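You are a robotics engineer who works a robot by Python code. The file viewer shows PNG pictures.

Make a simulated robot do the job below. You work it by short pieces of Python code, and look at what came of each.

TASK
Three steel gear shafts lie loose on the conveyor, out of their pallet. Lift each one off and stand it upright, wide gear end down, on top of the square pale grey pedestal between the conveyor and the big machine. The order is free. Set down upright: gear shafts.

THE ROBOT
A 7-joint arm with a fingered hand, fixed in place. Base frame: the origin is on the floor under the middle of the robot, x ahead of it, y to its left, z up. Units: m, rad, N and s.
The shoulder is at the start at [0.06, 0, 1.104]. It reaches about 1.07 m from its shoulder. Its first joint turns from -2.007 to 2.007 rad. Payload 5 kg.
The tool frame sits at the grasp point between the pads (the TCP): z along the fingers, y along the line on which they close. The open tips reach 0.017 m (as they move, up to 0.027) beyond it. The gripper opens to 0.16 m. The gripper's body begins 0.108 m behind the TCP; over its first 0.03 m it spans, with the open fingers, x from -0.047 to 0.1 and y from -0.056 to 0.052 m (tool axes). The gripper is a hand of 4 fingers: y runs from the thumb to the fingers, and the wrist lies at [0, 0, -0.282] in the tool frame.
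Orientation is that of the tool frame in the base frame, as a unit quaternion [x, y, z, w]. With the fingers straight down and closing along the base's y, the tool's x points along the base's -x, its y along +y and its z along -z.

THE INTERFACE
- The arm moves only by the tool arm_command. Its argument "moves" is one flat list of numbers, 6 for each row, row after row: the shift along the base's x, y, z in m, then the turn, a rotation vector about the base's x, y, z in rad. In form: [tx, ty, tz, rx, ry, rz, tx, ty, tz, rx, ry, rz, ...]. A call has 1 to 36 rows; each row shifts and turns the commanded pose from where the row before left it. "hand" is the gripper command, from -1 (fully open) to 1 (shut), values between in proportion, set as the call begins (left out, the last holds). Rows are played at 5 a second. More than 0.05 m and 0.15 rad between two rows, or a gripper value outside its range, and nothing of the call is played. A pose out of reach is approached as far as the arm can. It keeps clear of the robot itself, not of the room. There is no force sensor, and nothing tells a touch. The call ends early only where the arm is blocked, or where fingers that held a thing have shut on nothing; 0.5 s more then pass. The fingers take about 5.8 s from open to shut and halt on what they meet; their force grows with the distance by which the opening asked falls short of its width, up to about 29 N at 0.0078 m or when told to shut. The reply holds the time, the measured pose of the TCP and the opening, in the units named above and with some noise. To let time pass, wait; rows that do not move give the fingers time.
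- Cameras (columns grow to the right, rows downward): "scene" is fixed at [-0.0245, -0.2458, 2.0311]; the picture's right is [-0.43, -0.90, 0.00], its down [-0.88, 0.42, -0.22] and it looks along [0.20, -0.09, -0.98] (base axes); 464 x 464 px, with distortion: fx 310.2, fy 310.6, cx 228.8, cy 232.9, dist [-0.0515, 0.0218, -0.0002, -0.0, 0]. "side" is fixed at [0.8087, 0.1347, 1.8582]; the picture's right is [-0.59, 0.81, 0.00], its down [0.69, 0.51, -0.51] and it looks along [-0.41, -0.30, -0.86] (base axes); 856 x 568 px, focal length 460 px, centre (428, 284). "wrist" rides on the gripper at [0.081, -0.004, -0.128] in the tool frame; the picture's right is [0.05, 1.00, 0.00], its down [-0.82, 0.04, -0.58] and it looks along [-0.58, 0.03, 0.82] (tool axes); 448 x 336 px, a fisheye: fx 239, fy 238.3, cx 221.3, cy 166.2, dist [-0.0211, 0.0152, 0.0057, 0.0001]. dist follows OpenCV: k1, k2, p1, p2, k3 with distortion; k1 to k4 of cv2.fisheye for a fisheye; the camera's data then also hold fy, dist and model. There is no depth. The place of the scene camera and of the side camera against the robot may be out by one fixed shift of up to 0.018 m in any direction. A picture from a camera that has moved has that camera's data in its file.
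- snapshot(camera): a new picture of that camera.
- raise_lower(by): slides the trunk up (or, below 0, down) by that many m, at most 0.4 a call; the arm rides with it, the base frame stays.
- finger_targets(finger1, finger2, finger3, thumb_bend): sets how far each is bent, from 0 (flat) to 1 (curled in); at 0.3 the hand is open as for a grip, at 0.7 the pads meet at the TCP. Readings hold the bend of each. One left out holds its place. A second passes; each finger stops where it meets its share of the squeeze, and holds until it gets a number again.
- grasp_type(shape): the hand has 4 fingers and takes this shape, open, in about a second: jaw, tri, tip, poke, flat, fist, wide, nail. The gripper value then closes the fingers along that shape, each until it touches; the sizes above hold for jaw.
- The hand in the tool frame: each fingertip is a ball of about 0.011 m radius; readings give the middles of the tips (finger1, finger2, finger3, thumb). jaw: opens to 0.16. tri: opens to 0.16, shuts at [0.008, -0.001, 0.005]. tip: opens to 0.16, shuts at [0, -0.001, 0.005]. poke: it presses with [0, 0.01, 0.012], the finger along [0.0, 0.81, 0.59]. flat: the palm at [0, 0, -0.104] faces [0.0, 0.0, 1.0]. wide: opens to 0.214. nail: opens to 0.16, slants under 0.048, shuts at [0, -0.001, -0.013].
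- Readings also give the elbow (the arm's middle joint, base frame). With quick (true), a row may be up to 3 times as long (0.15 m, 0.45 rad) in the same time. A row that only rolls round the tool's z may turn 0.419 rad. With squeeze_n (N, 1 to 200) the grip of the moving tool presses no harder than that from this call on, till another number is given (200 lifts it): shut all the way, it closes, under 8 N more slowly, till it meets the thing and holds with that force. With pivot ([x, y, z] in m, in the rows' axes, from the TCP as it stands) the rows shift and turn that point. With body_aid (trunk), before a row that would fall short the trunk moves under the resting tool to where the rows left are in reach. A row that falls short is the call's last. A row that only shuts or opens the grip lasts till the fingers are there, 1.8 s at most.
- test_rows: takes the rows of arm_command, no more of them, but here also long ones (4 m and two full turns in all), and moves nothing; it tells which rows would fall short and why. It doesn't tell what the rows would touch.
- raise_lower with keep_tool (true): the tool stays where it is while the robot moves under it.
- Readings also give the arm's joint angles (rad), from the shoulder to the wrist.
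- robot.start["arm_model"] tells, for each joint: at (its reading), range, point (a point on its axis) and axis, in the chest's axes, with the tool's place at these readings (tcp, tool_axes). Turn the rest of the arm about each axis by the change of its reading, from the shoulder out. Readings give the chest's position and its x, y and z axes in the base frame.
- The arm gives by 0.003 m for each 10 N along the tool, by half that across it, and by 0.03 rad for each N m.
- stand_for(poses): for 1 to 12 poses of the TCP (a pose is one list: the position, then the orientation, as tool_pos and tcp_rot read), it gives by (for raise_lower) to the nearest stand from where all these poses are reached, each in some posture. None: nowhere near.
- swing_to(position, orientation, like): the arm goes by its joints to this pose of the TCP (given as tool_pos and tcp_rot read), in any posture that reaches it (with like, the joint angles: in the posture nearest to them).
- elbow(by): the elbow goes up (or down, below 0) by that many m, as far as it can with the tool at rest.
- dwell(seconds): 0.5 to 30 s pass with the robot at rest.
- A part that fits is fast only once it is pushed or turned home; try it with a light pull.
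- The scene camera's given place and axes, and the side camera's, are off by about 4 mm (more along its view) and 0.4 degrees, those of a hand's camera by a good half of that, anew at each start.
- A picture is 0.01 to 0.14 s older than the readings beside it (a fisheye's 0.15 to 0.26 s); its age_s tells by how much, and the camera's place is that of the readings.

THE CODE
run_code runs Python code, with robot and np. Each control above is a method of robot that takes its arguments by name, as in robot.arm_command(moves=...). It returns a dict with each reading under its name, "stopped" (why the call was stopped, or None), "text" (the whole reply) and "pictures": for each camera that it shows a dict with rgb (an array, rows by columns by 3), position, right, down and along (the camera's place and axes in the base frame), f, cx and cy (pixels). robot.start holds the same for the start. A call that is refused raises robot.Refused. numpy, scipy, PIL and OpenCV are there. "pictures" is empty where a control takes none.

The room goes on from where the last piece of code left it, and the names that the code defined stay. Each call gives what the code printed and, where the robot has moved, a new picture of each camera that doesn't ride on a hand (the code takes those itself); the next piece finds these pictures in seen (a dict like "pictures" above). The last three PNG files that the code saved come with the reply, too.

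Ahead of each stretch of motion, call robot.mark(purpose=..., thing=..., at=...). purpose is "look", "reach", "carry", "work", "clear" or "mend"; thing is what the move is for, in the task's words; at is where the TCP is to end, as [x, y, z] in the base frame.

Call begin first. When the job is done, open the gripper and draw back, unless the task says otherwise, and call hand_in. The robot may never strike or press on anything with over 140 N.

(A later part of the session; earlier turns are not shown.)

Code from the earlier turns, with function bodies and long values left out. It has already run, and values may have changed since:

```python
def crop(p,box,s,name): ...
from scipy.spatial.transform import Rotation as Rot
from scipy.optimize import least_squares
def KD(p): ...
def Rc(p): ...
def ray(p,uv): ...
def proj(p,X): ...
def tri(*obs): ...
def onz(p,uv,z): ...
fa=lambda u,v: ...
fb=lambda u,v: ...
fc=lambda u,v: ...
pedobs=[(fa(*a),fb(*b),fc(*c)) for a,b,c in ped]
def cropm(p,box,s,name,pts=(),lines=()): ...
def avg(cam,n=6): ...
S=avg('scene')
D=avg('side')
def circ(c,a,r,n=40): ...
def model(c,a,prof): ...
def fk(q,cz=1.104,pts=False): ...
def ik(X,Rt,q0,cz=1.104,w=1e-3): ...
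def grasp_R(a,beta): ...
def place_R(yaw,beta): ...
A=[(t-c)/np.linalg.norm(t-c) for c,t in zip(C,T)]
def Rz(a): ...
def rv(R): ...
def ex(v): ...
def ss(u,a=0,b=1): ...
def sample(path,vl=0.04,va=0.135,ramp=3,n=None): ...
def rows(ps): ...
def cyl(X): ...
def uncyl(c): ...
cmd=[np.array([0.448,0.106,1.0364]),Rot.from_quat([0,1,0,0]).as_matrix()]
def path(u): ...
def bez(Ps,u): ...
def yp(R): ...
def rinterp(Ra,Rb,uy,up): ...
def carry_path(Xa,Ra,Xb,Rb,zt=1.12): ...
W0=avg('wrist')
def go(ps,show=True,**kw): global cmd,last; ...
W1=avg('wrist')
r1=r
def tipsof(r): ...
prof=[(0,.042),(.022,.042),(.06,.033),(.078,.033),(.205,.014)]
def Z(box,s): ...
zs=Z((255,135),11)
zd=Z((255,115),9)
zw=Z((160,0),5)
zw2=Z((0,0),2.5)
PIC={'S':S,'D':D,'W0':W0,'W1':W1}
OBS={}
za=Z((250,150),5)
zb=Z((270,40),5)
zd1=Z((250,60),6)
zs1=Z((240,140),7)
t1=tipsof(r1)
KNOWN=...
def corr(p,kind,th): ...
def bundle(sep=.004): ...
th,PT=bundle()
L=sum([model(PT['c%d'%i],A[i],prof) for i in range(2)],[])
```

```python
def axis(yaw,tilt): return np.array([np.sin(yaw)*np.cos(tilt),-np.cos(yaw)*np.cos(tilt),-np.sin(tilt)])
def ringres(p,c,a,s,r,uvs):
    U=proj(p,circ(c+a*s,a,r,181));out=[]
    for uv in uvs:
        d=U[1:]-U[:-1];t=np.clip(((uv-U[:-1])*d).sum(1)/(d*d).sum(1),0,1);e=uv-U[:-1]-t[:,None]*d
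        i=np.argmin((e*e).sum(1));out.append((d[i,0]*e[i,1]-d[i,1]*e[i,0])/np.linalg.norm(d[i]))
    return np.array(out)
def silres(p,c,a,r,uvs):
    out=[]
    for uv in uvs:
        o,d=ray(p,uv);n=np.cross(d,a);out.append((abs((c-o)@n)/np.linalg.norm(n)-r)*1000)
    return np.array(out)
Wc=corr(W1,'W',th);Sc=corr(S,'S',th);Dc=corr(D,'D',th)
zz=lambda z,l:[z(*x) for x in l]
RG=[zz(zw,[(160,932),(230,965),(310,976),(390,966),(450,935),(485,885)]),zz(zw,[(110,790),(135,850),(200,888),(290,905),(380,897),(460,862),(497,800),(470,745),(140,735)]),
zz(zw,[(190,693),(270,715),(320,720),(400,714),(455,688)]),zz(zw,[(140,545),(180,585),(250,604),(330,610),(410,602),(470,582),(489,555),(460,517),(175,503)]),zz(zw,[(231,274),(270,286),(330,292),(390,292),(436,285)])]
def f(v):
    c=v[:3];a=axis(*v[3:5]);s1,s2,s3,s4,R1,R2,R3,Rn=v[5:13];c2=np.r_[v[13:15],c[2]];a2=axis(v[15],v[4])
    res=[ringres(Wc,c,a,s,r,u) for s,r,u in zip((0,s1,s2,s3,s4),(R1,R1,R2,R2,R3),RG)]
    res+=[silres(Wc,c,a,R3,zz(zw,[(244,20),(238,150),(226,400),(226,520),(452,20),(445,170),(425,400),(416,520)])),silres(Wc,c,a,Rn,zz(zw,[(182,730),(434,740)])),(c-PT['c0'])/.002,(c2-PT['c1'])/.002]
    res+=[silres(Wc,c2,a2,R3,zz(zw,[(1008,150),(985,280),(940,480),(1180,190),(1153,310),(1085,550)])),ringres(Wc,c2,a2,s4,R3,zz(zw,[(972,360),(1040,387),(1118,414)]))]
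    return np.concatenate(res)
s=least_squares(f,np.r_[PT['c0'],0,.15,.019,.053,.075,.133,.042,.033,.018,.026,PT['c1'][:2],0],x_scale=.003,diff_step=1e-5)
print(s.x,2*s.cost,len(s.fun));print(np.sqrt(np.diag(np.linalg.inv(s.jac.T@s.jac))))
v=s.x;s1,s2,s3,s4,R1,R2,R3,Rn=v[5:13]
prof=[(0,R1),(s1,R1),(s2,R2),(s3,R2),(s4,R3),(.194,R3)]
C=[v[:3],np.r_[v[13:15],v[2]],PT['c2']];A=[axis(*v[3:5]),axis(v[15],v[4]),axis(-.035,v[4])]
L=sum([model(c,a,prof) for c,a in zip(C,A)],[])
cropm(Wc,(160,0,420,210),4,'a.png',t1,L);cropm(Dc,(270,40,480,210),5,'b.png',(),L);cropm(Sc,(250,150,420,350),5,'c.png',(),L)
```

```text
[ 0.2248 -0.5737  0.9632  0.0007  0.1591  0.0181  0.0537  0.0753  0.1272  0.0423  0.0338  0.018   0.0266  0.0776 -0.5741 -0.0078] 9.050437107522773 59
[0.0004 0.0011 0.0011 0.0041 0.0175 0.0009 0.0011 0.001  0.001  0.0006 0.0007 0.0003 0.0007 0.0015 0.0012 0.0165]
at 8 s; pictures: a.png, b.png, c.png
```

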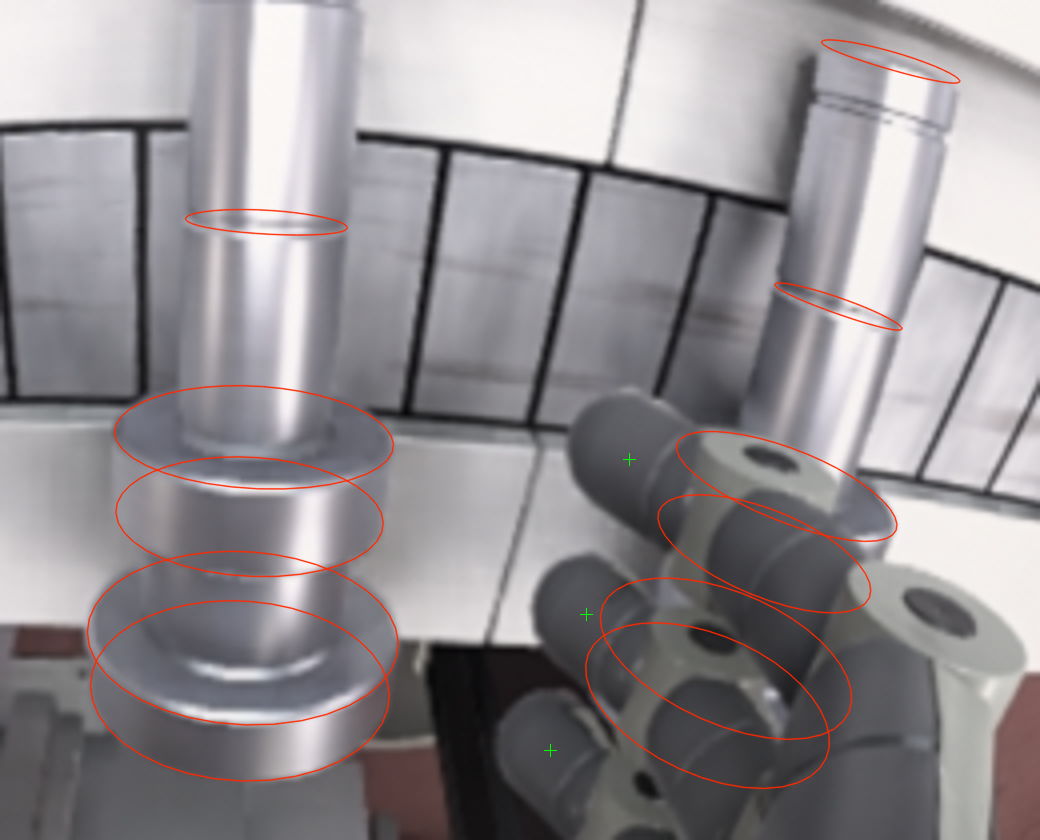

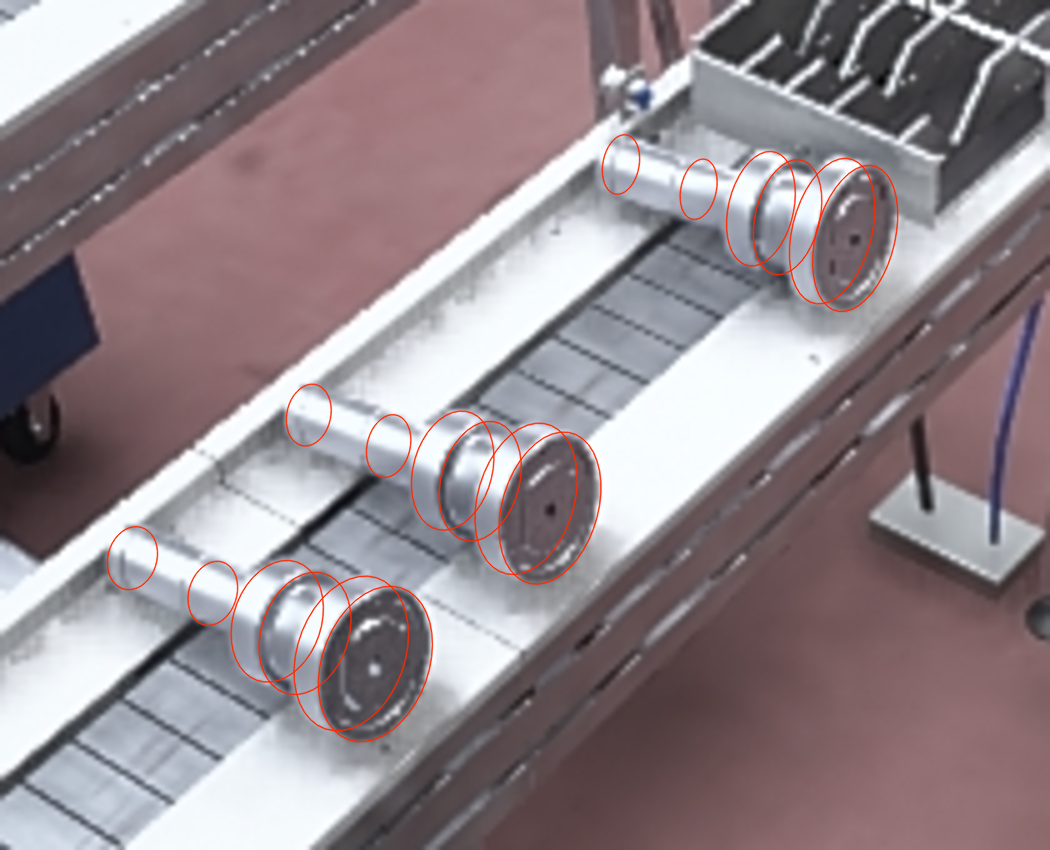

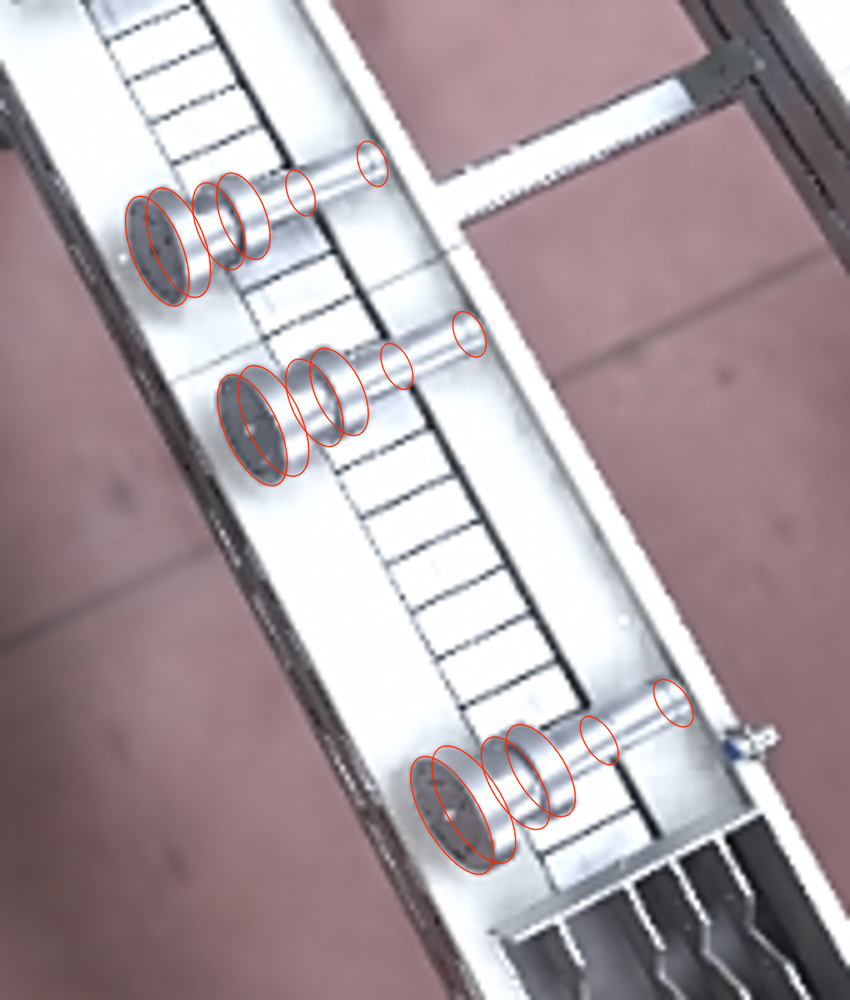

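```python
def line(Xb,Rb,**kw):
    Xa,Ra=cmd;w=rv(Rb@Ra.T);return sample(lambda u:(Xa+(Xb-Xa)*u,ex(w*u)@Ra),**kw)
SG=0.065
Rg=grasp_R(A[0],0);Xg=C[0]+A[0]*SG+Rg@[0,0.001,0.002];print(Xg)
robot.mark(purpose='reach',thing='first gear shaft',at=[float(x) for x in Xg])
r=go(line(Xg,Rg,vl=.022,ramp=2),hand=-0.1)
if not r['stopped']:
    r=robot.arm_command(moves=[0.]*6*11,hand=1);print(r['text'])
rg1=r;W2=avg('wrist',4);D2=avg('side',3)
L=model(C[0],A[0],prof)
cropm(corr(W2,'W',th),(0,0,448,336),2.5,'a.png',tipsof(r),L);cropm(corr(D2,'D',th),(260,80,400,210),7,'b.png',tipsof(r),L)
```

```text
[ 0.2238 -0.6376  0.9509]
time: 9.2
tool_pos: [0.2241, -0.638, 0.949]
tcp_rot: [-0.704, 0.706, 0.057, 0.056]
grip_width: 0.0872
shape: jaw
bend: [0.48, 0.48, 0.48, 0.48]
fingertips: [[0.0298, 0.0535, 0.0058], [0.0, 0.0534, 0.0059], [-0.0305, 0.0536, 0.0056], [0.0003, -0.0559, 0.0043]]
joint angles: [0.92, 1.023, -0.888, 1.061, 0.15, 1.827, 0.885]
elbow: [0.2435, -0.2954, 1.2829]
joints allow a turn about the tool's z of: [2.967, -4.363]
trunk travel left (down, up): [-0.713, 0.277]
chest position: [0.0005, -0.0005, 1.1042]
chest axes: [[1.0, 0.0, -0.0001], [0.0, 1.0, 0.0002], [0.0001, -0.0002, 1.0]]
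err [ 0.0003 -0.0004 -0.0019] [ 0.0008  0.0016 -0.0034]
time: 14.6
tool_pos: [0.2234, -0.6378, 0.95]
tcp_rot: [-0.705, 0.705, 0.06, 0.055]
grip_width: 0.0522
shape: jaw
bend: [0.64, 0.55, 0.59, 0.54]
fingertips: [[0.0297, 0.0241, 0.0058], [0.001, 0.0403, 0.0052], [-0.0299, 0.0327, 0.0061], [-0.0006, -0.0427, 0.003]]
joint angles: [0.922, 1.025, -0.888, 1.058, 0.147, 1.831, 0.885]
elbow: [0.243, -0.291, 1.2856]
joints allow a turn about the tool's z of: [2.967, -4.363]
trunk travel left (down, up): [-0.713, 0.277]
chest position: [0.0005, -0.0007, 1.1041]
chest axes: [[1.0, 0.0, -0.0001], [0.0, 1.0, 0.0005], [0.0001, -0.0005, 1.0]]
at 15 s; pictures: scene, side, a.png, b.png
```

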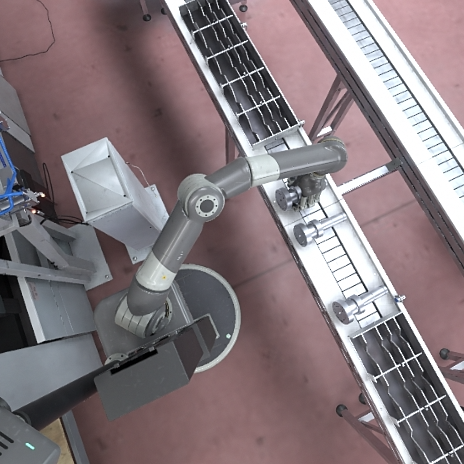

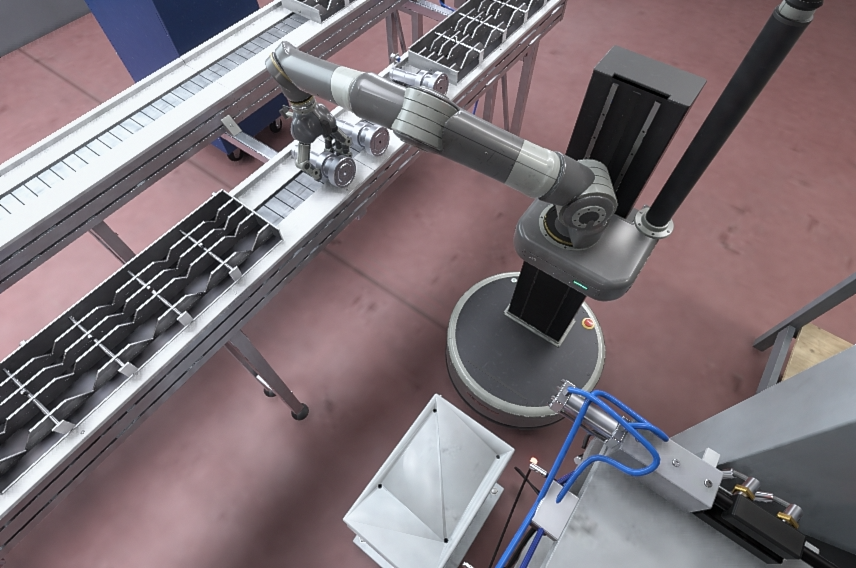

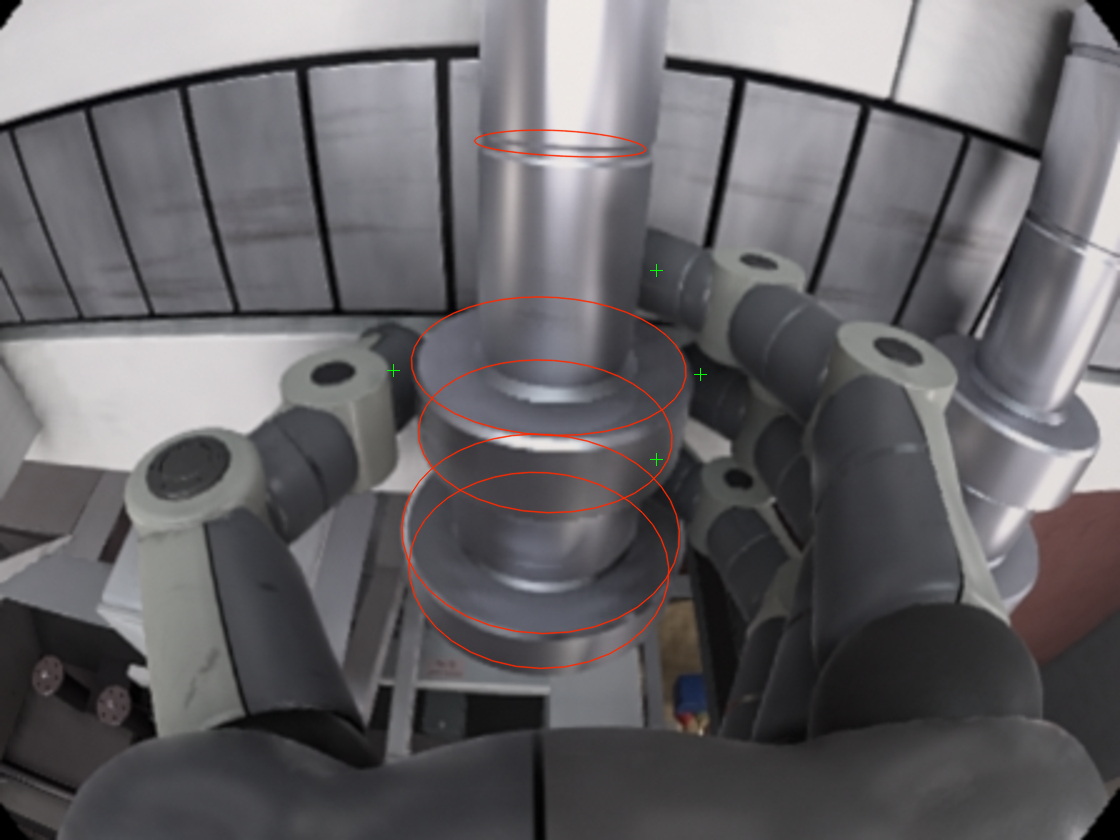

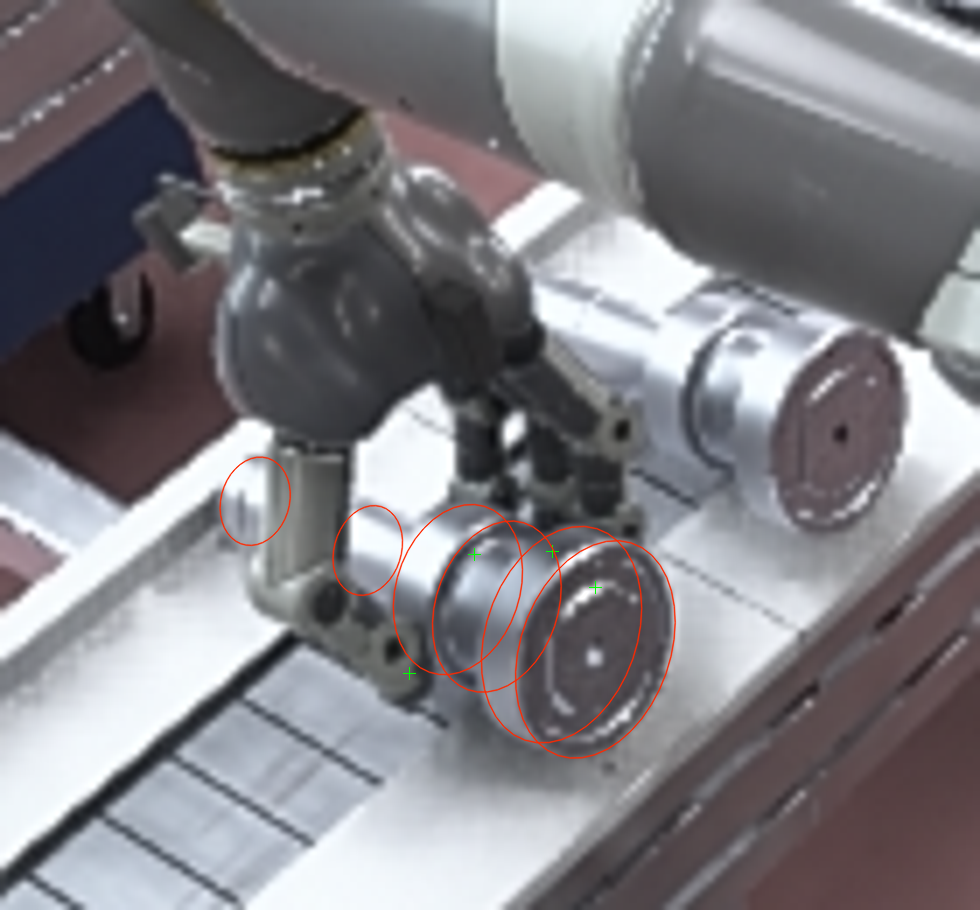

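```python
ZP=0.80
PL=[np.array([.787,.088,ZP+SG]),np.array([.690,.052,ZP+SG]),np.array([.593,.016,ZP+SG])]
robot.mark(purpose='carry',thing='first gear shaft',at=[float(x) for x in PL[0]])
r=go(line(cmd[0]+[0,0.004,0.05],cmd[1],vl=.014,ramp=3))
W3=avg('wrist',4)
def toolpose(r): return np.array(r['tool_pos']),Rot.from_quat(r['tcp_rot']).as_matrix()
Xt,Rt=toolpose(rg1);ch=Rt.T@(C[0]-Xt);ah=Rt.T@A[0];print(ch,ah)
Xt,Rt=toolpose(r)
cropm(corr(W3,'W',th),(0,0,448,336),2.5,'a.png',tipsof(r),model(Xt+Rt@ch,Rt@ah,prof))
def carry_path(Xa,Ra,Xb,Rb,zt=1.12,yw=(.0,.8),pw=(.1,.85),dr=0):
    ca,cb=cyl(Xa),cyl(Xb)
    def path(u):
        c=bez([ca,[ca[0],ca[1],zt],[(ca[0]+cb[0])/2+dr,(ca[1]+cb[1])/2,zt],[cb[0],cb[1],cb[2]+.09],cb],u)
        return uncyl(c),rinterp(Ra,Rb,ss(u,*yw),ss(u,*pw))
    return path
def sim(ps,q,cz=1.104,pr=0):
    Q=[np.array(q)];E=[]
    for i,p in enumerate(ps[1:]):
        q,e=ik(*p,Q[-1],cz);Q.append(q);E.append(e)
        if pr and (i%pr==0 or i==len(ps)-2): J=fk(q,cz,True)[2];print(i,p[0],q.round(2),J[3].round(3),J[5].round(3))
    Q=np.array(Q);print('n',len(ps)-1,'max dq',np.abs(np.diff(Q,axis=0)).max(0).round(2),'min|q6|',np.abs(Q[:,5]).min().round(2),'minq4',Q[:,3].min().round(2),'err',round(max(E),4));return Q
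for yw,pw in [((0,.8),(.1,.85)),((0,.7),(.1,.85)),((0,.9),(.15,.9))]:
    pc=sample(carry_path(*cmd,PL[0]+[0,0,.04],place_R(np.radians(35),0),yw=yw,pw=pw,dr=-.05),vl=.04,va=.11);sim(pc,r['joint angles'])
```

```text
time: 16.2
tool_pos: [0.224, -0.6339, 0.9994]
tcp_rot: [-0.704, 0.706, 0.057, 0.054]
grip_width: 0.051
shape: jaw
bend: [0.63, 0.55, 0.58, 0.55]
fingertips: [[0.0295, 0.0235, 0.0064], [0.0001, 0.041, 0.0071], [-0.03, 0.0343, 0.008], [-0.0004, -0.0432, 0.0046]]
joint angles: [0.922, 0.962, -0.897, 1.028, 0.063, 1.929, 0.855]
elbow: [0.2348, -0.283, 1.3058]
joints allow a turn about the tool's z of: [2.967, -4.363]
trunk travel left (down, up): [-0.713, 0.277]
chest position: [0.0007, -0.0031, 1.1042]
chest axes: [[1.0, 0.0, -0.0006], [0.0, 1.0, 0.0022], [0.0006, -0.0022, 1.0]]
err [ 0.0002 -0.0003 -0.0015] [-0.002   0.0045 -0.0032]
[-0.0654 -0.0013 -0.0027] [ 1.     -0.0012 -0.0036]
n 34 max dq [0.07 0.06 0.07 0.07 0.15 0.11 0.19] min|q6| 0.77 minq4 0.94 err 0.0
n 35 max dq [0.06 0.05 0.06 0.06 0.1  0.1  0.14] min|q6| 1.03 minq4 0.93 err 0.0
n 32 max dq [0.08 0.08 0.09 0.08 0.23 0.13 0.27] min|q6| 0.58 minq4 0.91 err 0.0
at 16 s; pictures: scene, side, a.png
```

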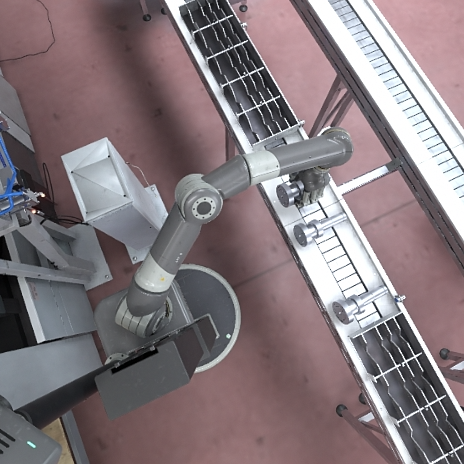

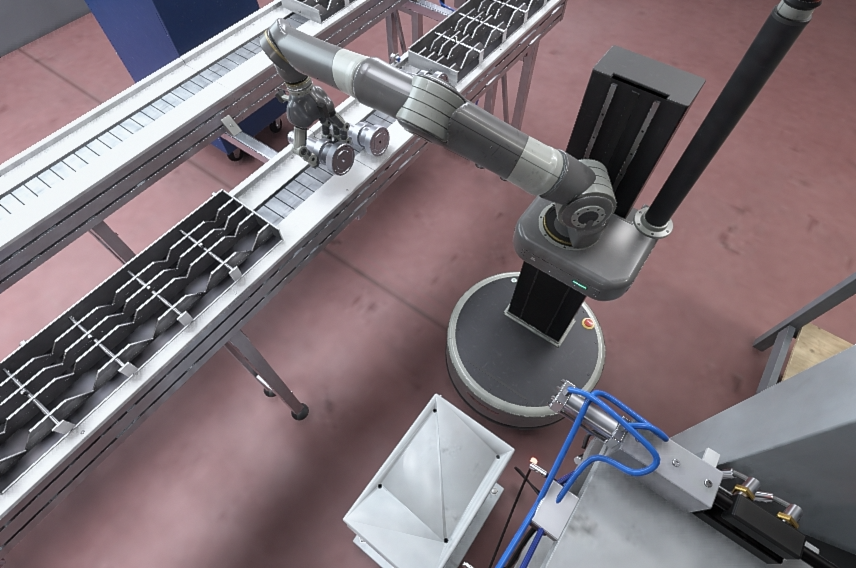

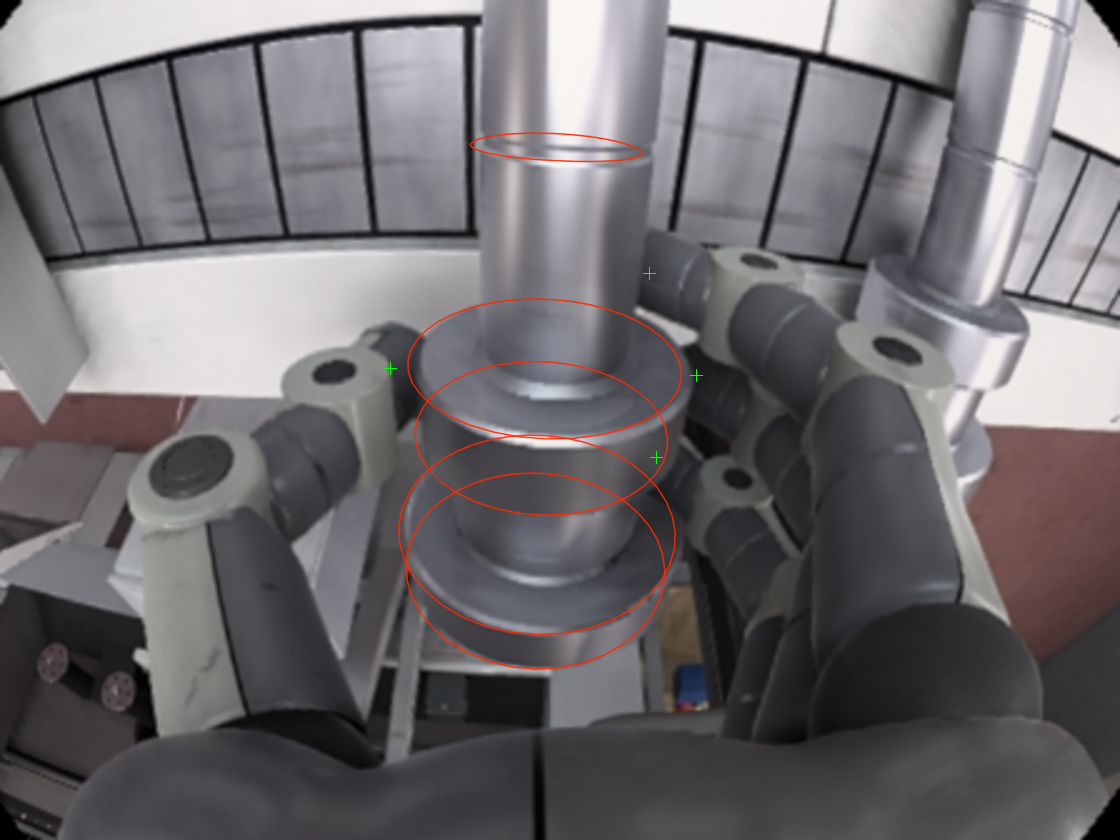

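```python
BOX={'conv':([-2,-.83,.75],[2,-.535,.945]),'palA':([.41,-.79,.9],[1.5,-.55,.985]),'palB':([-1.5,-.79,.9],[-.295,-.55,.985]),'ped':([.525,-.057,0],[.856,.162,.80]),'mach':([.5,.165,.95],[1.2,.6,1.5])}
def clear(ps,held=True,extra={}):
    pts=[[x,y,z] for x in (-.045,.045) for y,z in ((-.07,.017),(.07,.017),(-.1,-.05),(.1,-.05),(-.056,-.14),(.056,-.14))]+[[.11,0,-.13]]+list(circ([0,0,-.282],[0,0,1],.06,9))
    if held: pts+=list(np.vstack([circ([s-SG,0,0],[1,.0,.001],r,13) for s,r in prof]))
    pts=np.array(pts);out={}
    for k,(lo,hi) in {**BOX,**extra}.items():
        d=[np.linalg.norm(np.maximum(0,np.maximum(np.array(lo)-(pts@R.T+X),(pts@R.T+X)-np.array(hi))),axis=1).min() for X,R in ps]
        out[k]=(round(float(min(d)),3),int(np.argmin(d)))
    print(out)
pc=sample(carry_path(*cmd,PL[0]+[0,0,.035],place_R(np.radians(35),0),zt=1.14,yw=(0,.72),pw=(.1,.85),dr=-.06),vl=.04,va=.11)
sim(pc,r['joint angles'],pr=3);clear(pc);print(robot.test_rows(moves=rows(pc))['text'])
```

```text
0 [ 0.2254 -0.6331  1.014 ] [ 0.93  0.95 -0.89  1.    0.03  1.97  0.84] [ 0.232 -0.283  1.308] [ 0.226 -0.678  1.292]
3 [ 0.2853 -0.6132  1.0686] [ 0.85  0.88 -0.85  0.94 -0.09  2.04  0.68] [ 0.246 -0.256  1.33 ] [ 0.295 -0.648  1.348]
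6 [ 0.3535 -0.5842  1.0869] [ 0.67  0.75 -0.83  1.11 -0.02  1.78  0.62] [ 0.264 -0.198  1.369] [ 0.353 -0.583  1.369]
9 [ 0.4189 -0.5487  1.0938] [ 0.52  0.61 -0.78  1.31  0.08  1.49  0.54] [ 0.257 -0.145  1.406] [ 0.383 -0.518  1.372]
12 [ 0.4823 -0.5058  1.0945] [ 0.45  0.48 -0.69  1.49  0.24  1.22  0.39] [ 0.233 -0.112  1.434] [ 0.395 -0.465  1.359]
15 [ 0.5436 -0.4541  1.0902] [ 0.48  0.4  -0.54  1.63  0.48  1.04  0.11] [ 0.212 -0.102  1.448] [ 0.401 -0.429  1.332]
18 [ 0.6028 -0.3918  1.0812] [ 0.56  0.39 -0.37  1.72  0.79  1.01 -0.3 ] [ 0.206 -0.109  1.447] [ 0.411 -0.406  1.287]
21 [ 0.6598 -0.3152  1.0665] [ 0.63  0.46 -0.2   1.77  1.05  1.12 -0.73] [ 0.223 -0.13   1.433] [ 0.438 -0.387  1.225]
24 [ 0.7137 -0.2174  1.0435] [ 0.66  0.6  -0.04  1.79  1.23  1.28 -1.11] [ 0.258 -0.155  1.401] [ 0.485 -0.349  1.141]
27 [ 0.7539 -0.11    1.0125] [ 0.62  0.75  0.12  1.82  1.44  1.37 -1.43] [ 0.301 -0.166  1.36 ] [ 0.525 -0.27   1.052]
30 [ 0.7779 -0.0012  0.9715] [ 0.52  0.9   0.24  1.86  1.67  1.42 -1.73] [ 0.348 -0.154  1.315] [ 0.547 -0.163  0.974]
33 [0.7868 0.0844 0.9126] [ 0.4   1.04  0.29  1.83  1.83  1.42 -1.91] [ 0.389 -0.128  1.267] [ 0.556 -0.077  0.913]
34 [0.787 0.088 0.9  ] [ 0.4   1.07  0.29  1.82  1.83  1.43 -1.93] [ 0.394 -0.128  1.256] [ 0.556 -0.074  0.9  ]
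n 35 max dq [0.06 0.05 0.06 0.07 0.1  0.1  0.15] min|q6| 1.0 minq4 0.92 err 0.0
{'conv': (0.018, 0), 'palA': (0.067, 11), 'palB': (0.423, 0), 'ped': (0.035, 35), 'mach': (0.011, 35)}
every row is in reach
fingertips at the last pose, as now bent (base frame): [[0.807, 0.072, 0.929], [0.817, 0.058, 0.899], [0.813, 0.064, 0.869], [0.766, 0.125, 0.899]]
at 16 s; pictures: scene, side
```

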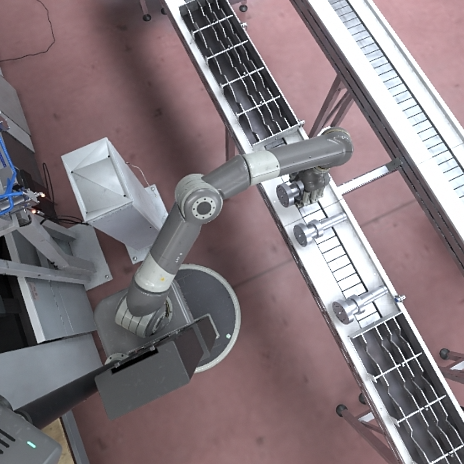

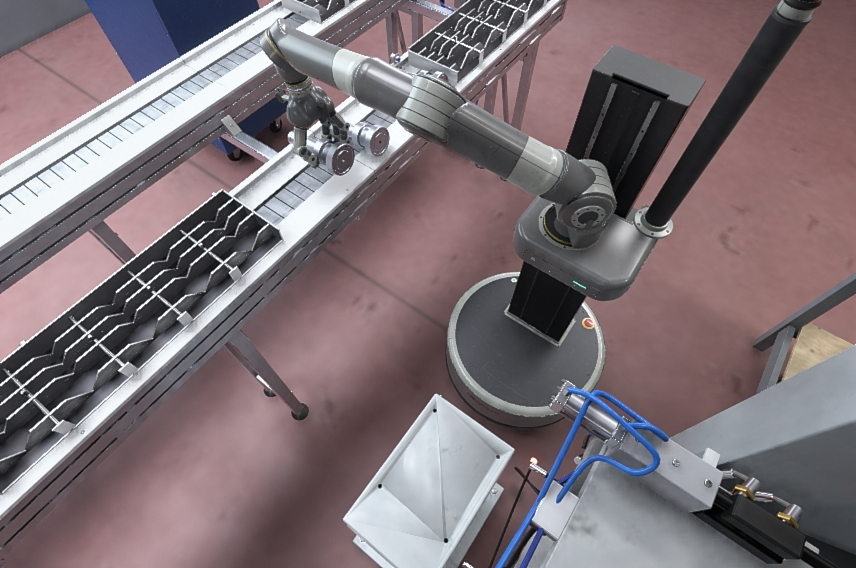

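```python
r=go(pc);r4=r
W4=avg('wrist');S4=avg('scene',4);D4=avg('side',4)
Xt,Rt=toolpose(r);L=model(Xt+Rt@ch,Rt@ah,prof)
PED=np.array([[.5255,-.056,ZP],[.5255,.1606,ZP],[.8555,.1606,ZP],[.8555,-.056,ZP],[.5255,-.056,ZP]]);PEDL=np.vstack([np.linspace(a,b,20) for a,b in zip(PED,PED[1:])])
HO=[PT['p%d'%i] for i in range(4)]
cropm(corr(W4,'W',th),(0,0,448,336),2.5,'a.png',list(tipsof(r))+HO,L+[PEDL])
cropm(corr(D4,'D',th),(320,400,520,568),5,'b.png',HO,L);cropm(corr(S4,'S',th),(20,110,150,230),7,'c.png',HO,L)
```

```text
STOPPED stopped in row 33: the held thing left the tool; the commanded pose is now the measured one
time: 23.2
tool_pos: [0.7916, 0.0192, 0.9776]
tcp_rot: [0.666, 0.207, 0.685, -0.209]
grip_width: 0.0131
shape: jaw
bend: [0.75, 0.7, 0.71, 0.68]
fingertips: [[0.0299, -0.0003, 0.0021], [-0.0008, 0.0122, 0.0024], [-0.0295, 0.0106, 0.0045], [-0.0003, -0.0076, -0.0031]]
joint angles: [0.497, 0.916, 0.271, 1.847, 1.731, 1.419, -1.775]
elbow: [0.3559, -0.1487, 1.3102]
joints allow a turn about the tool's z of: [4.712, -1.222]
trunk travel left (down, up): [-0.714, 0.276]
chest position: [0.0002, -0.0, 1.1048]
chest axes: [[1.0, 0.0001, -0.0004], [-0.0001, 1.0, -0.0006], [0.0004, 0.0006, 1.0]]
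stopped in row 33: the held thing left the tool; the commanded pose is now the measured one
err [ 0.0046 -0.0688  0.0776] [ 0.0108 -0.0248 -0.0135]
at 23 s; pictures: scene, side, a.png, b.png, c.png
```

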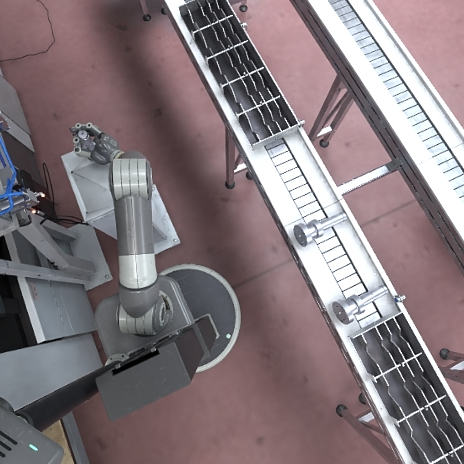

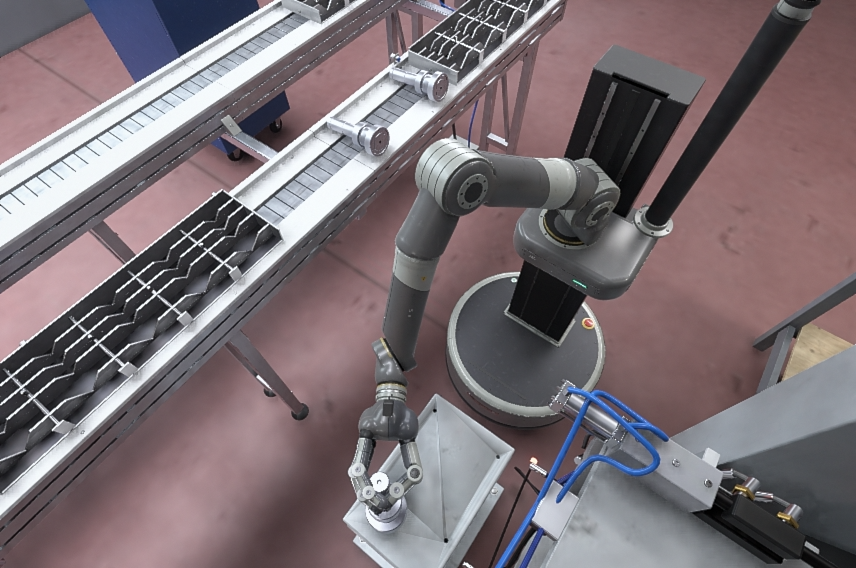

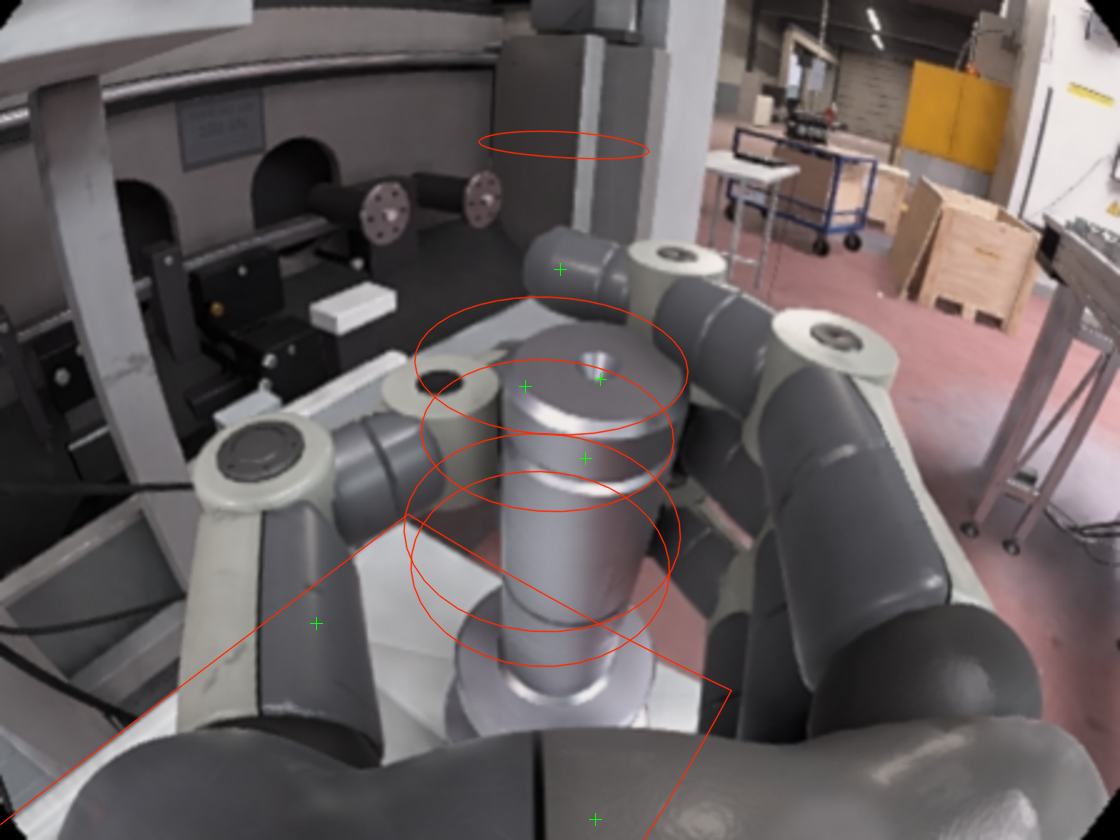

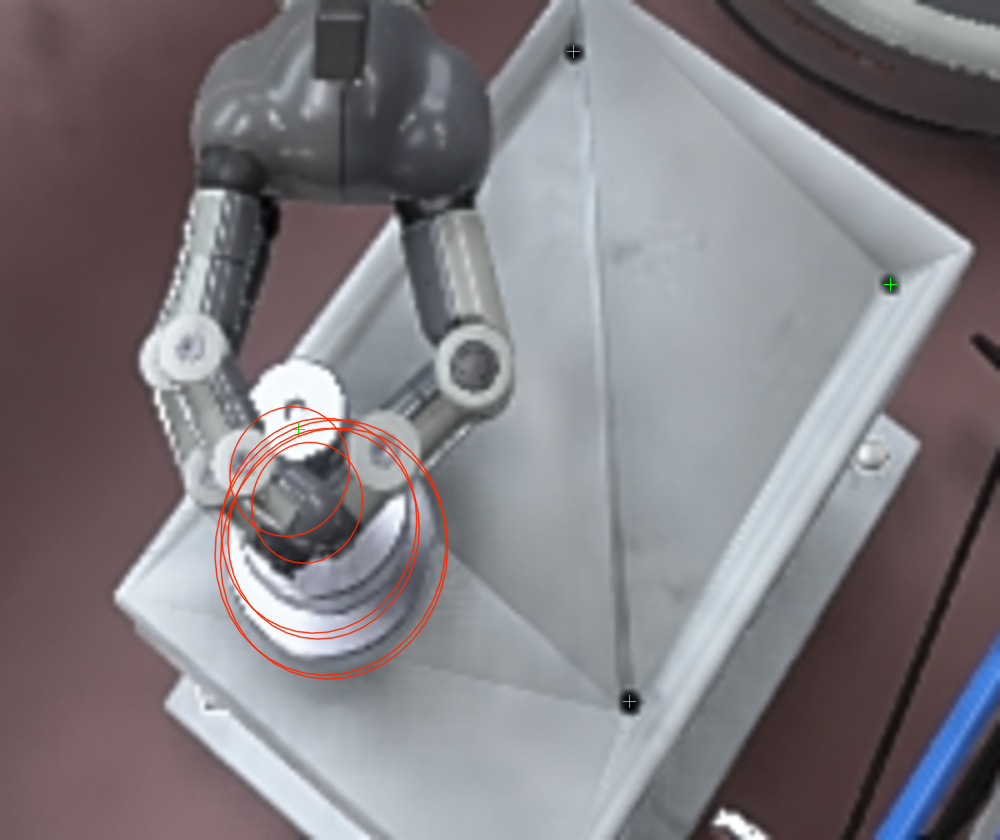

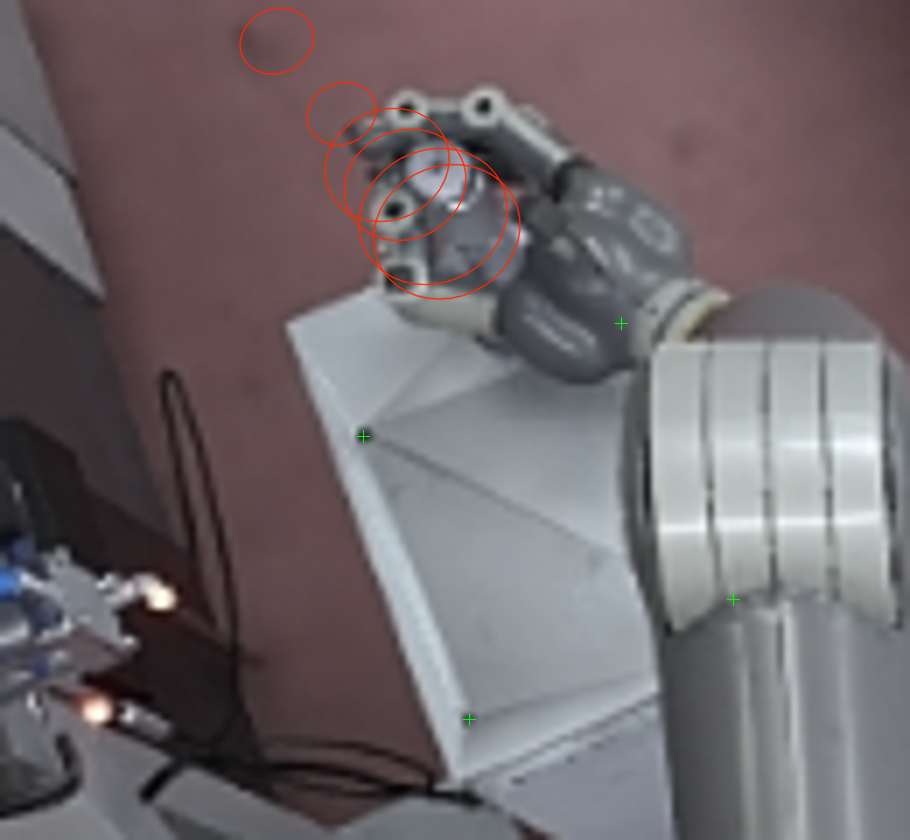

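```python
cmd=list(toolpose(r))
Wc=corr(W4,'W',th);Dc=corr(D4,'D',th);Sc=corr(S4,'S',th)
print(tri((Wc,zw2(597,363)),(Dc,Z((320,400),5)(296,411)),(Sc,Z((20,110),7)(436,170))))
crop(W4,(150,80,320,310),4.5,'a.png');crop(D4,(340,455,430,545),11,'b.png')
print(robot.snapshot(camera='wrist')['text'])
```

```text
(array([ 0.7644, -0.0075,  1.0018]), [array([1.3, 3.1]), array([ 0.8, -0.4]), array([-0.4, -0.5])])
taken
at 23 s; pictures: a.png, b.png
```

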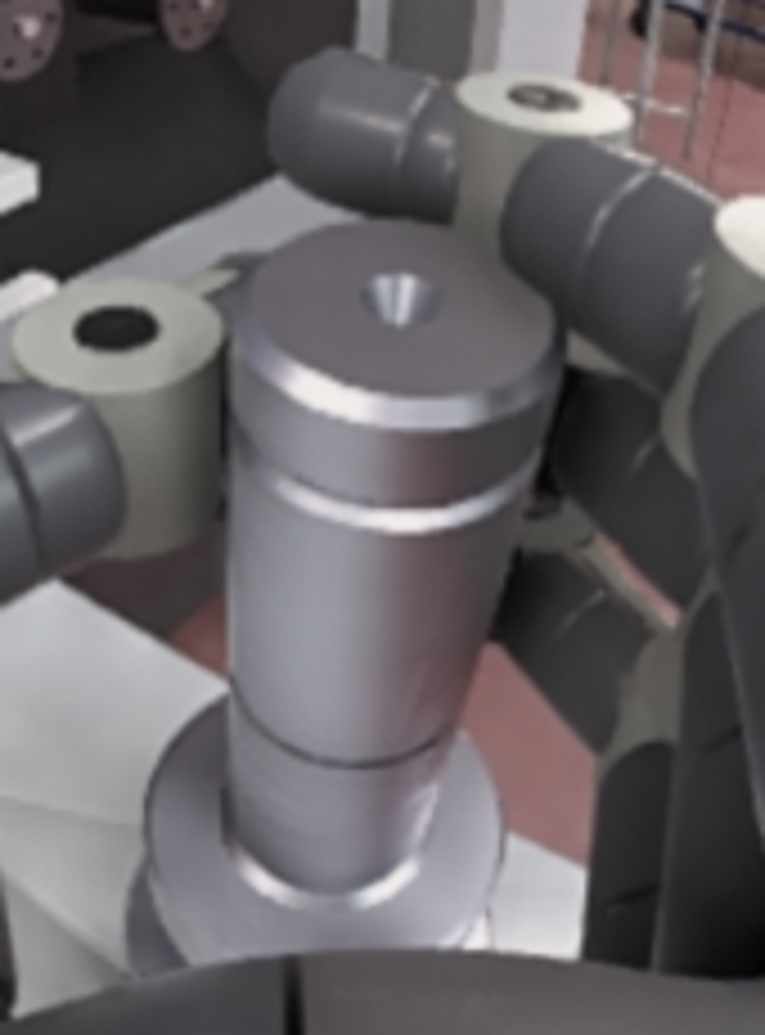

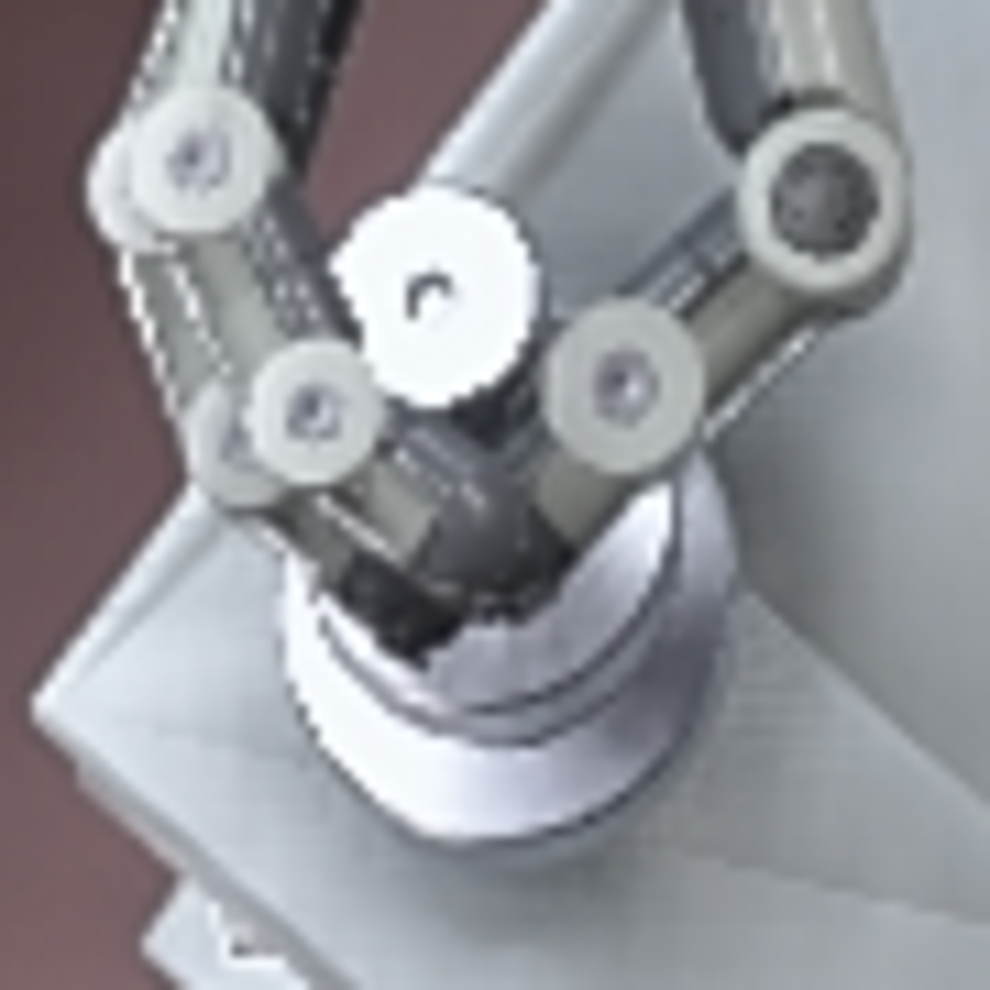

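```python
z1=Z((150,80),4.5);z2=Z((340,455),11)
def up(v): a=np.array([v[0],v[1],1]);return a/np.linalg.norm(a)
def f(v):
    c=v[:3];a=up(v[3:5]);Lh=v[5];rt=v[6]
    res=[ringres(Wc,c,a,Lh,rt,zz(z1,[(243,300),(290,362),(390,395),(480,388),(553,325),(400,220),(290,243)])),
    ringres(Wc,c,a,s4,R3,zz(z1,[(233,690),(280,745),(355,766),(440,740)])),
    ringres(Wc,c,a,s3,R2,zz(z1,[(200,712),(160,765),(146,835),(165,915),(200,958),(470,745),(504,830),(480,910)])),
    silres(Wc,c,a,R3,zz(z1,[(229,400),(229,520),(228,650),(552,400),(510,580),(468,700)])),
    2*ringres(Dc,c,a,s3,R2,zz(z2,[(678,520),(650,615),(570,690),(480,712),(390,688),(325,625)])),
    2*ringres(Dc,c,a,s1,R1,zz(z2,[(735,560),(715,680),(640,780),(560,825),(470,835),(370,795),(300,705),(282,600)])),
    2*(proj(Dc,c+a*Lh)[0]-z2(433,297)),[(Lh-.192)/.002]]
    return np.concatenate(res)
s=least_squares(f,np.r_[.77,0,.8,0,0,.192,.0165],x_scale=.003);print(s.x,2*s.cost,len(s.fun));print(np.sqrt(np.diag(np.linalg.inv(s.jac.T@s.jac))))
c1s=s.x[:3];a1s=up(s.x[3:5]);Xt,Rt=toolpose(r4)
print('top in tool',Rt.T@(c1s+a1s*s.x[5]-Xt),'base',Rt.T@(c1s-Xt),Rt.T@a1s)
L=model(c1s,a1s,prof)
cropm(Wc,(150,80,320,310),4,'a.png',(),L+[PEDL]);cropm(Dc,(340,455,430,545),10,'b.png',(),L+[PEDL])
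```

```text
[ 0.7873  0.0083  0.8082 -0.1144 -0.076   0.1958  0.0158] 67.85173212086312 42
[0.0004 0.0004 0.0008 0.0043 0.0033 0.0007 0.0003]
top in tool [ 0.0255  0.0064 -0.0356] base [-0.1691  0.0057 -0.0141] [ 0.994   0.0037 -0.1098]
at 23 s; pictures: a.png, b.png
```

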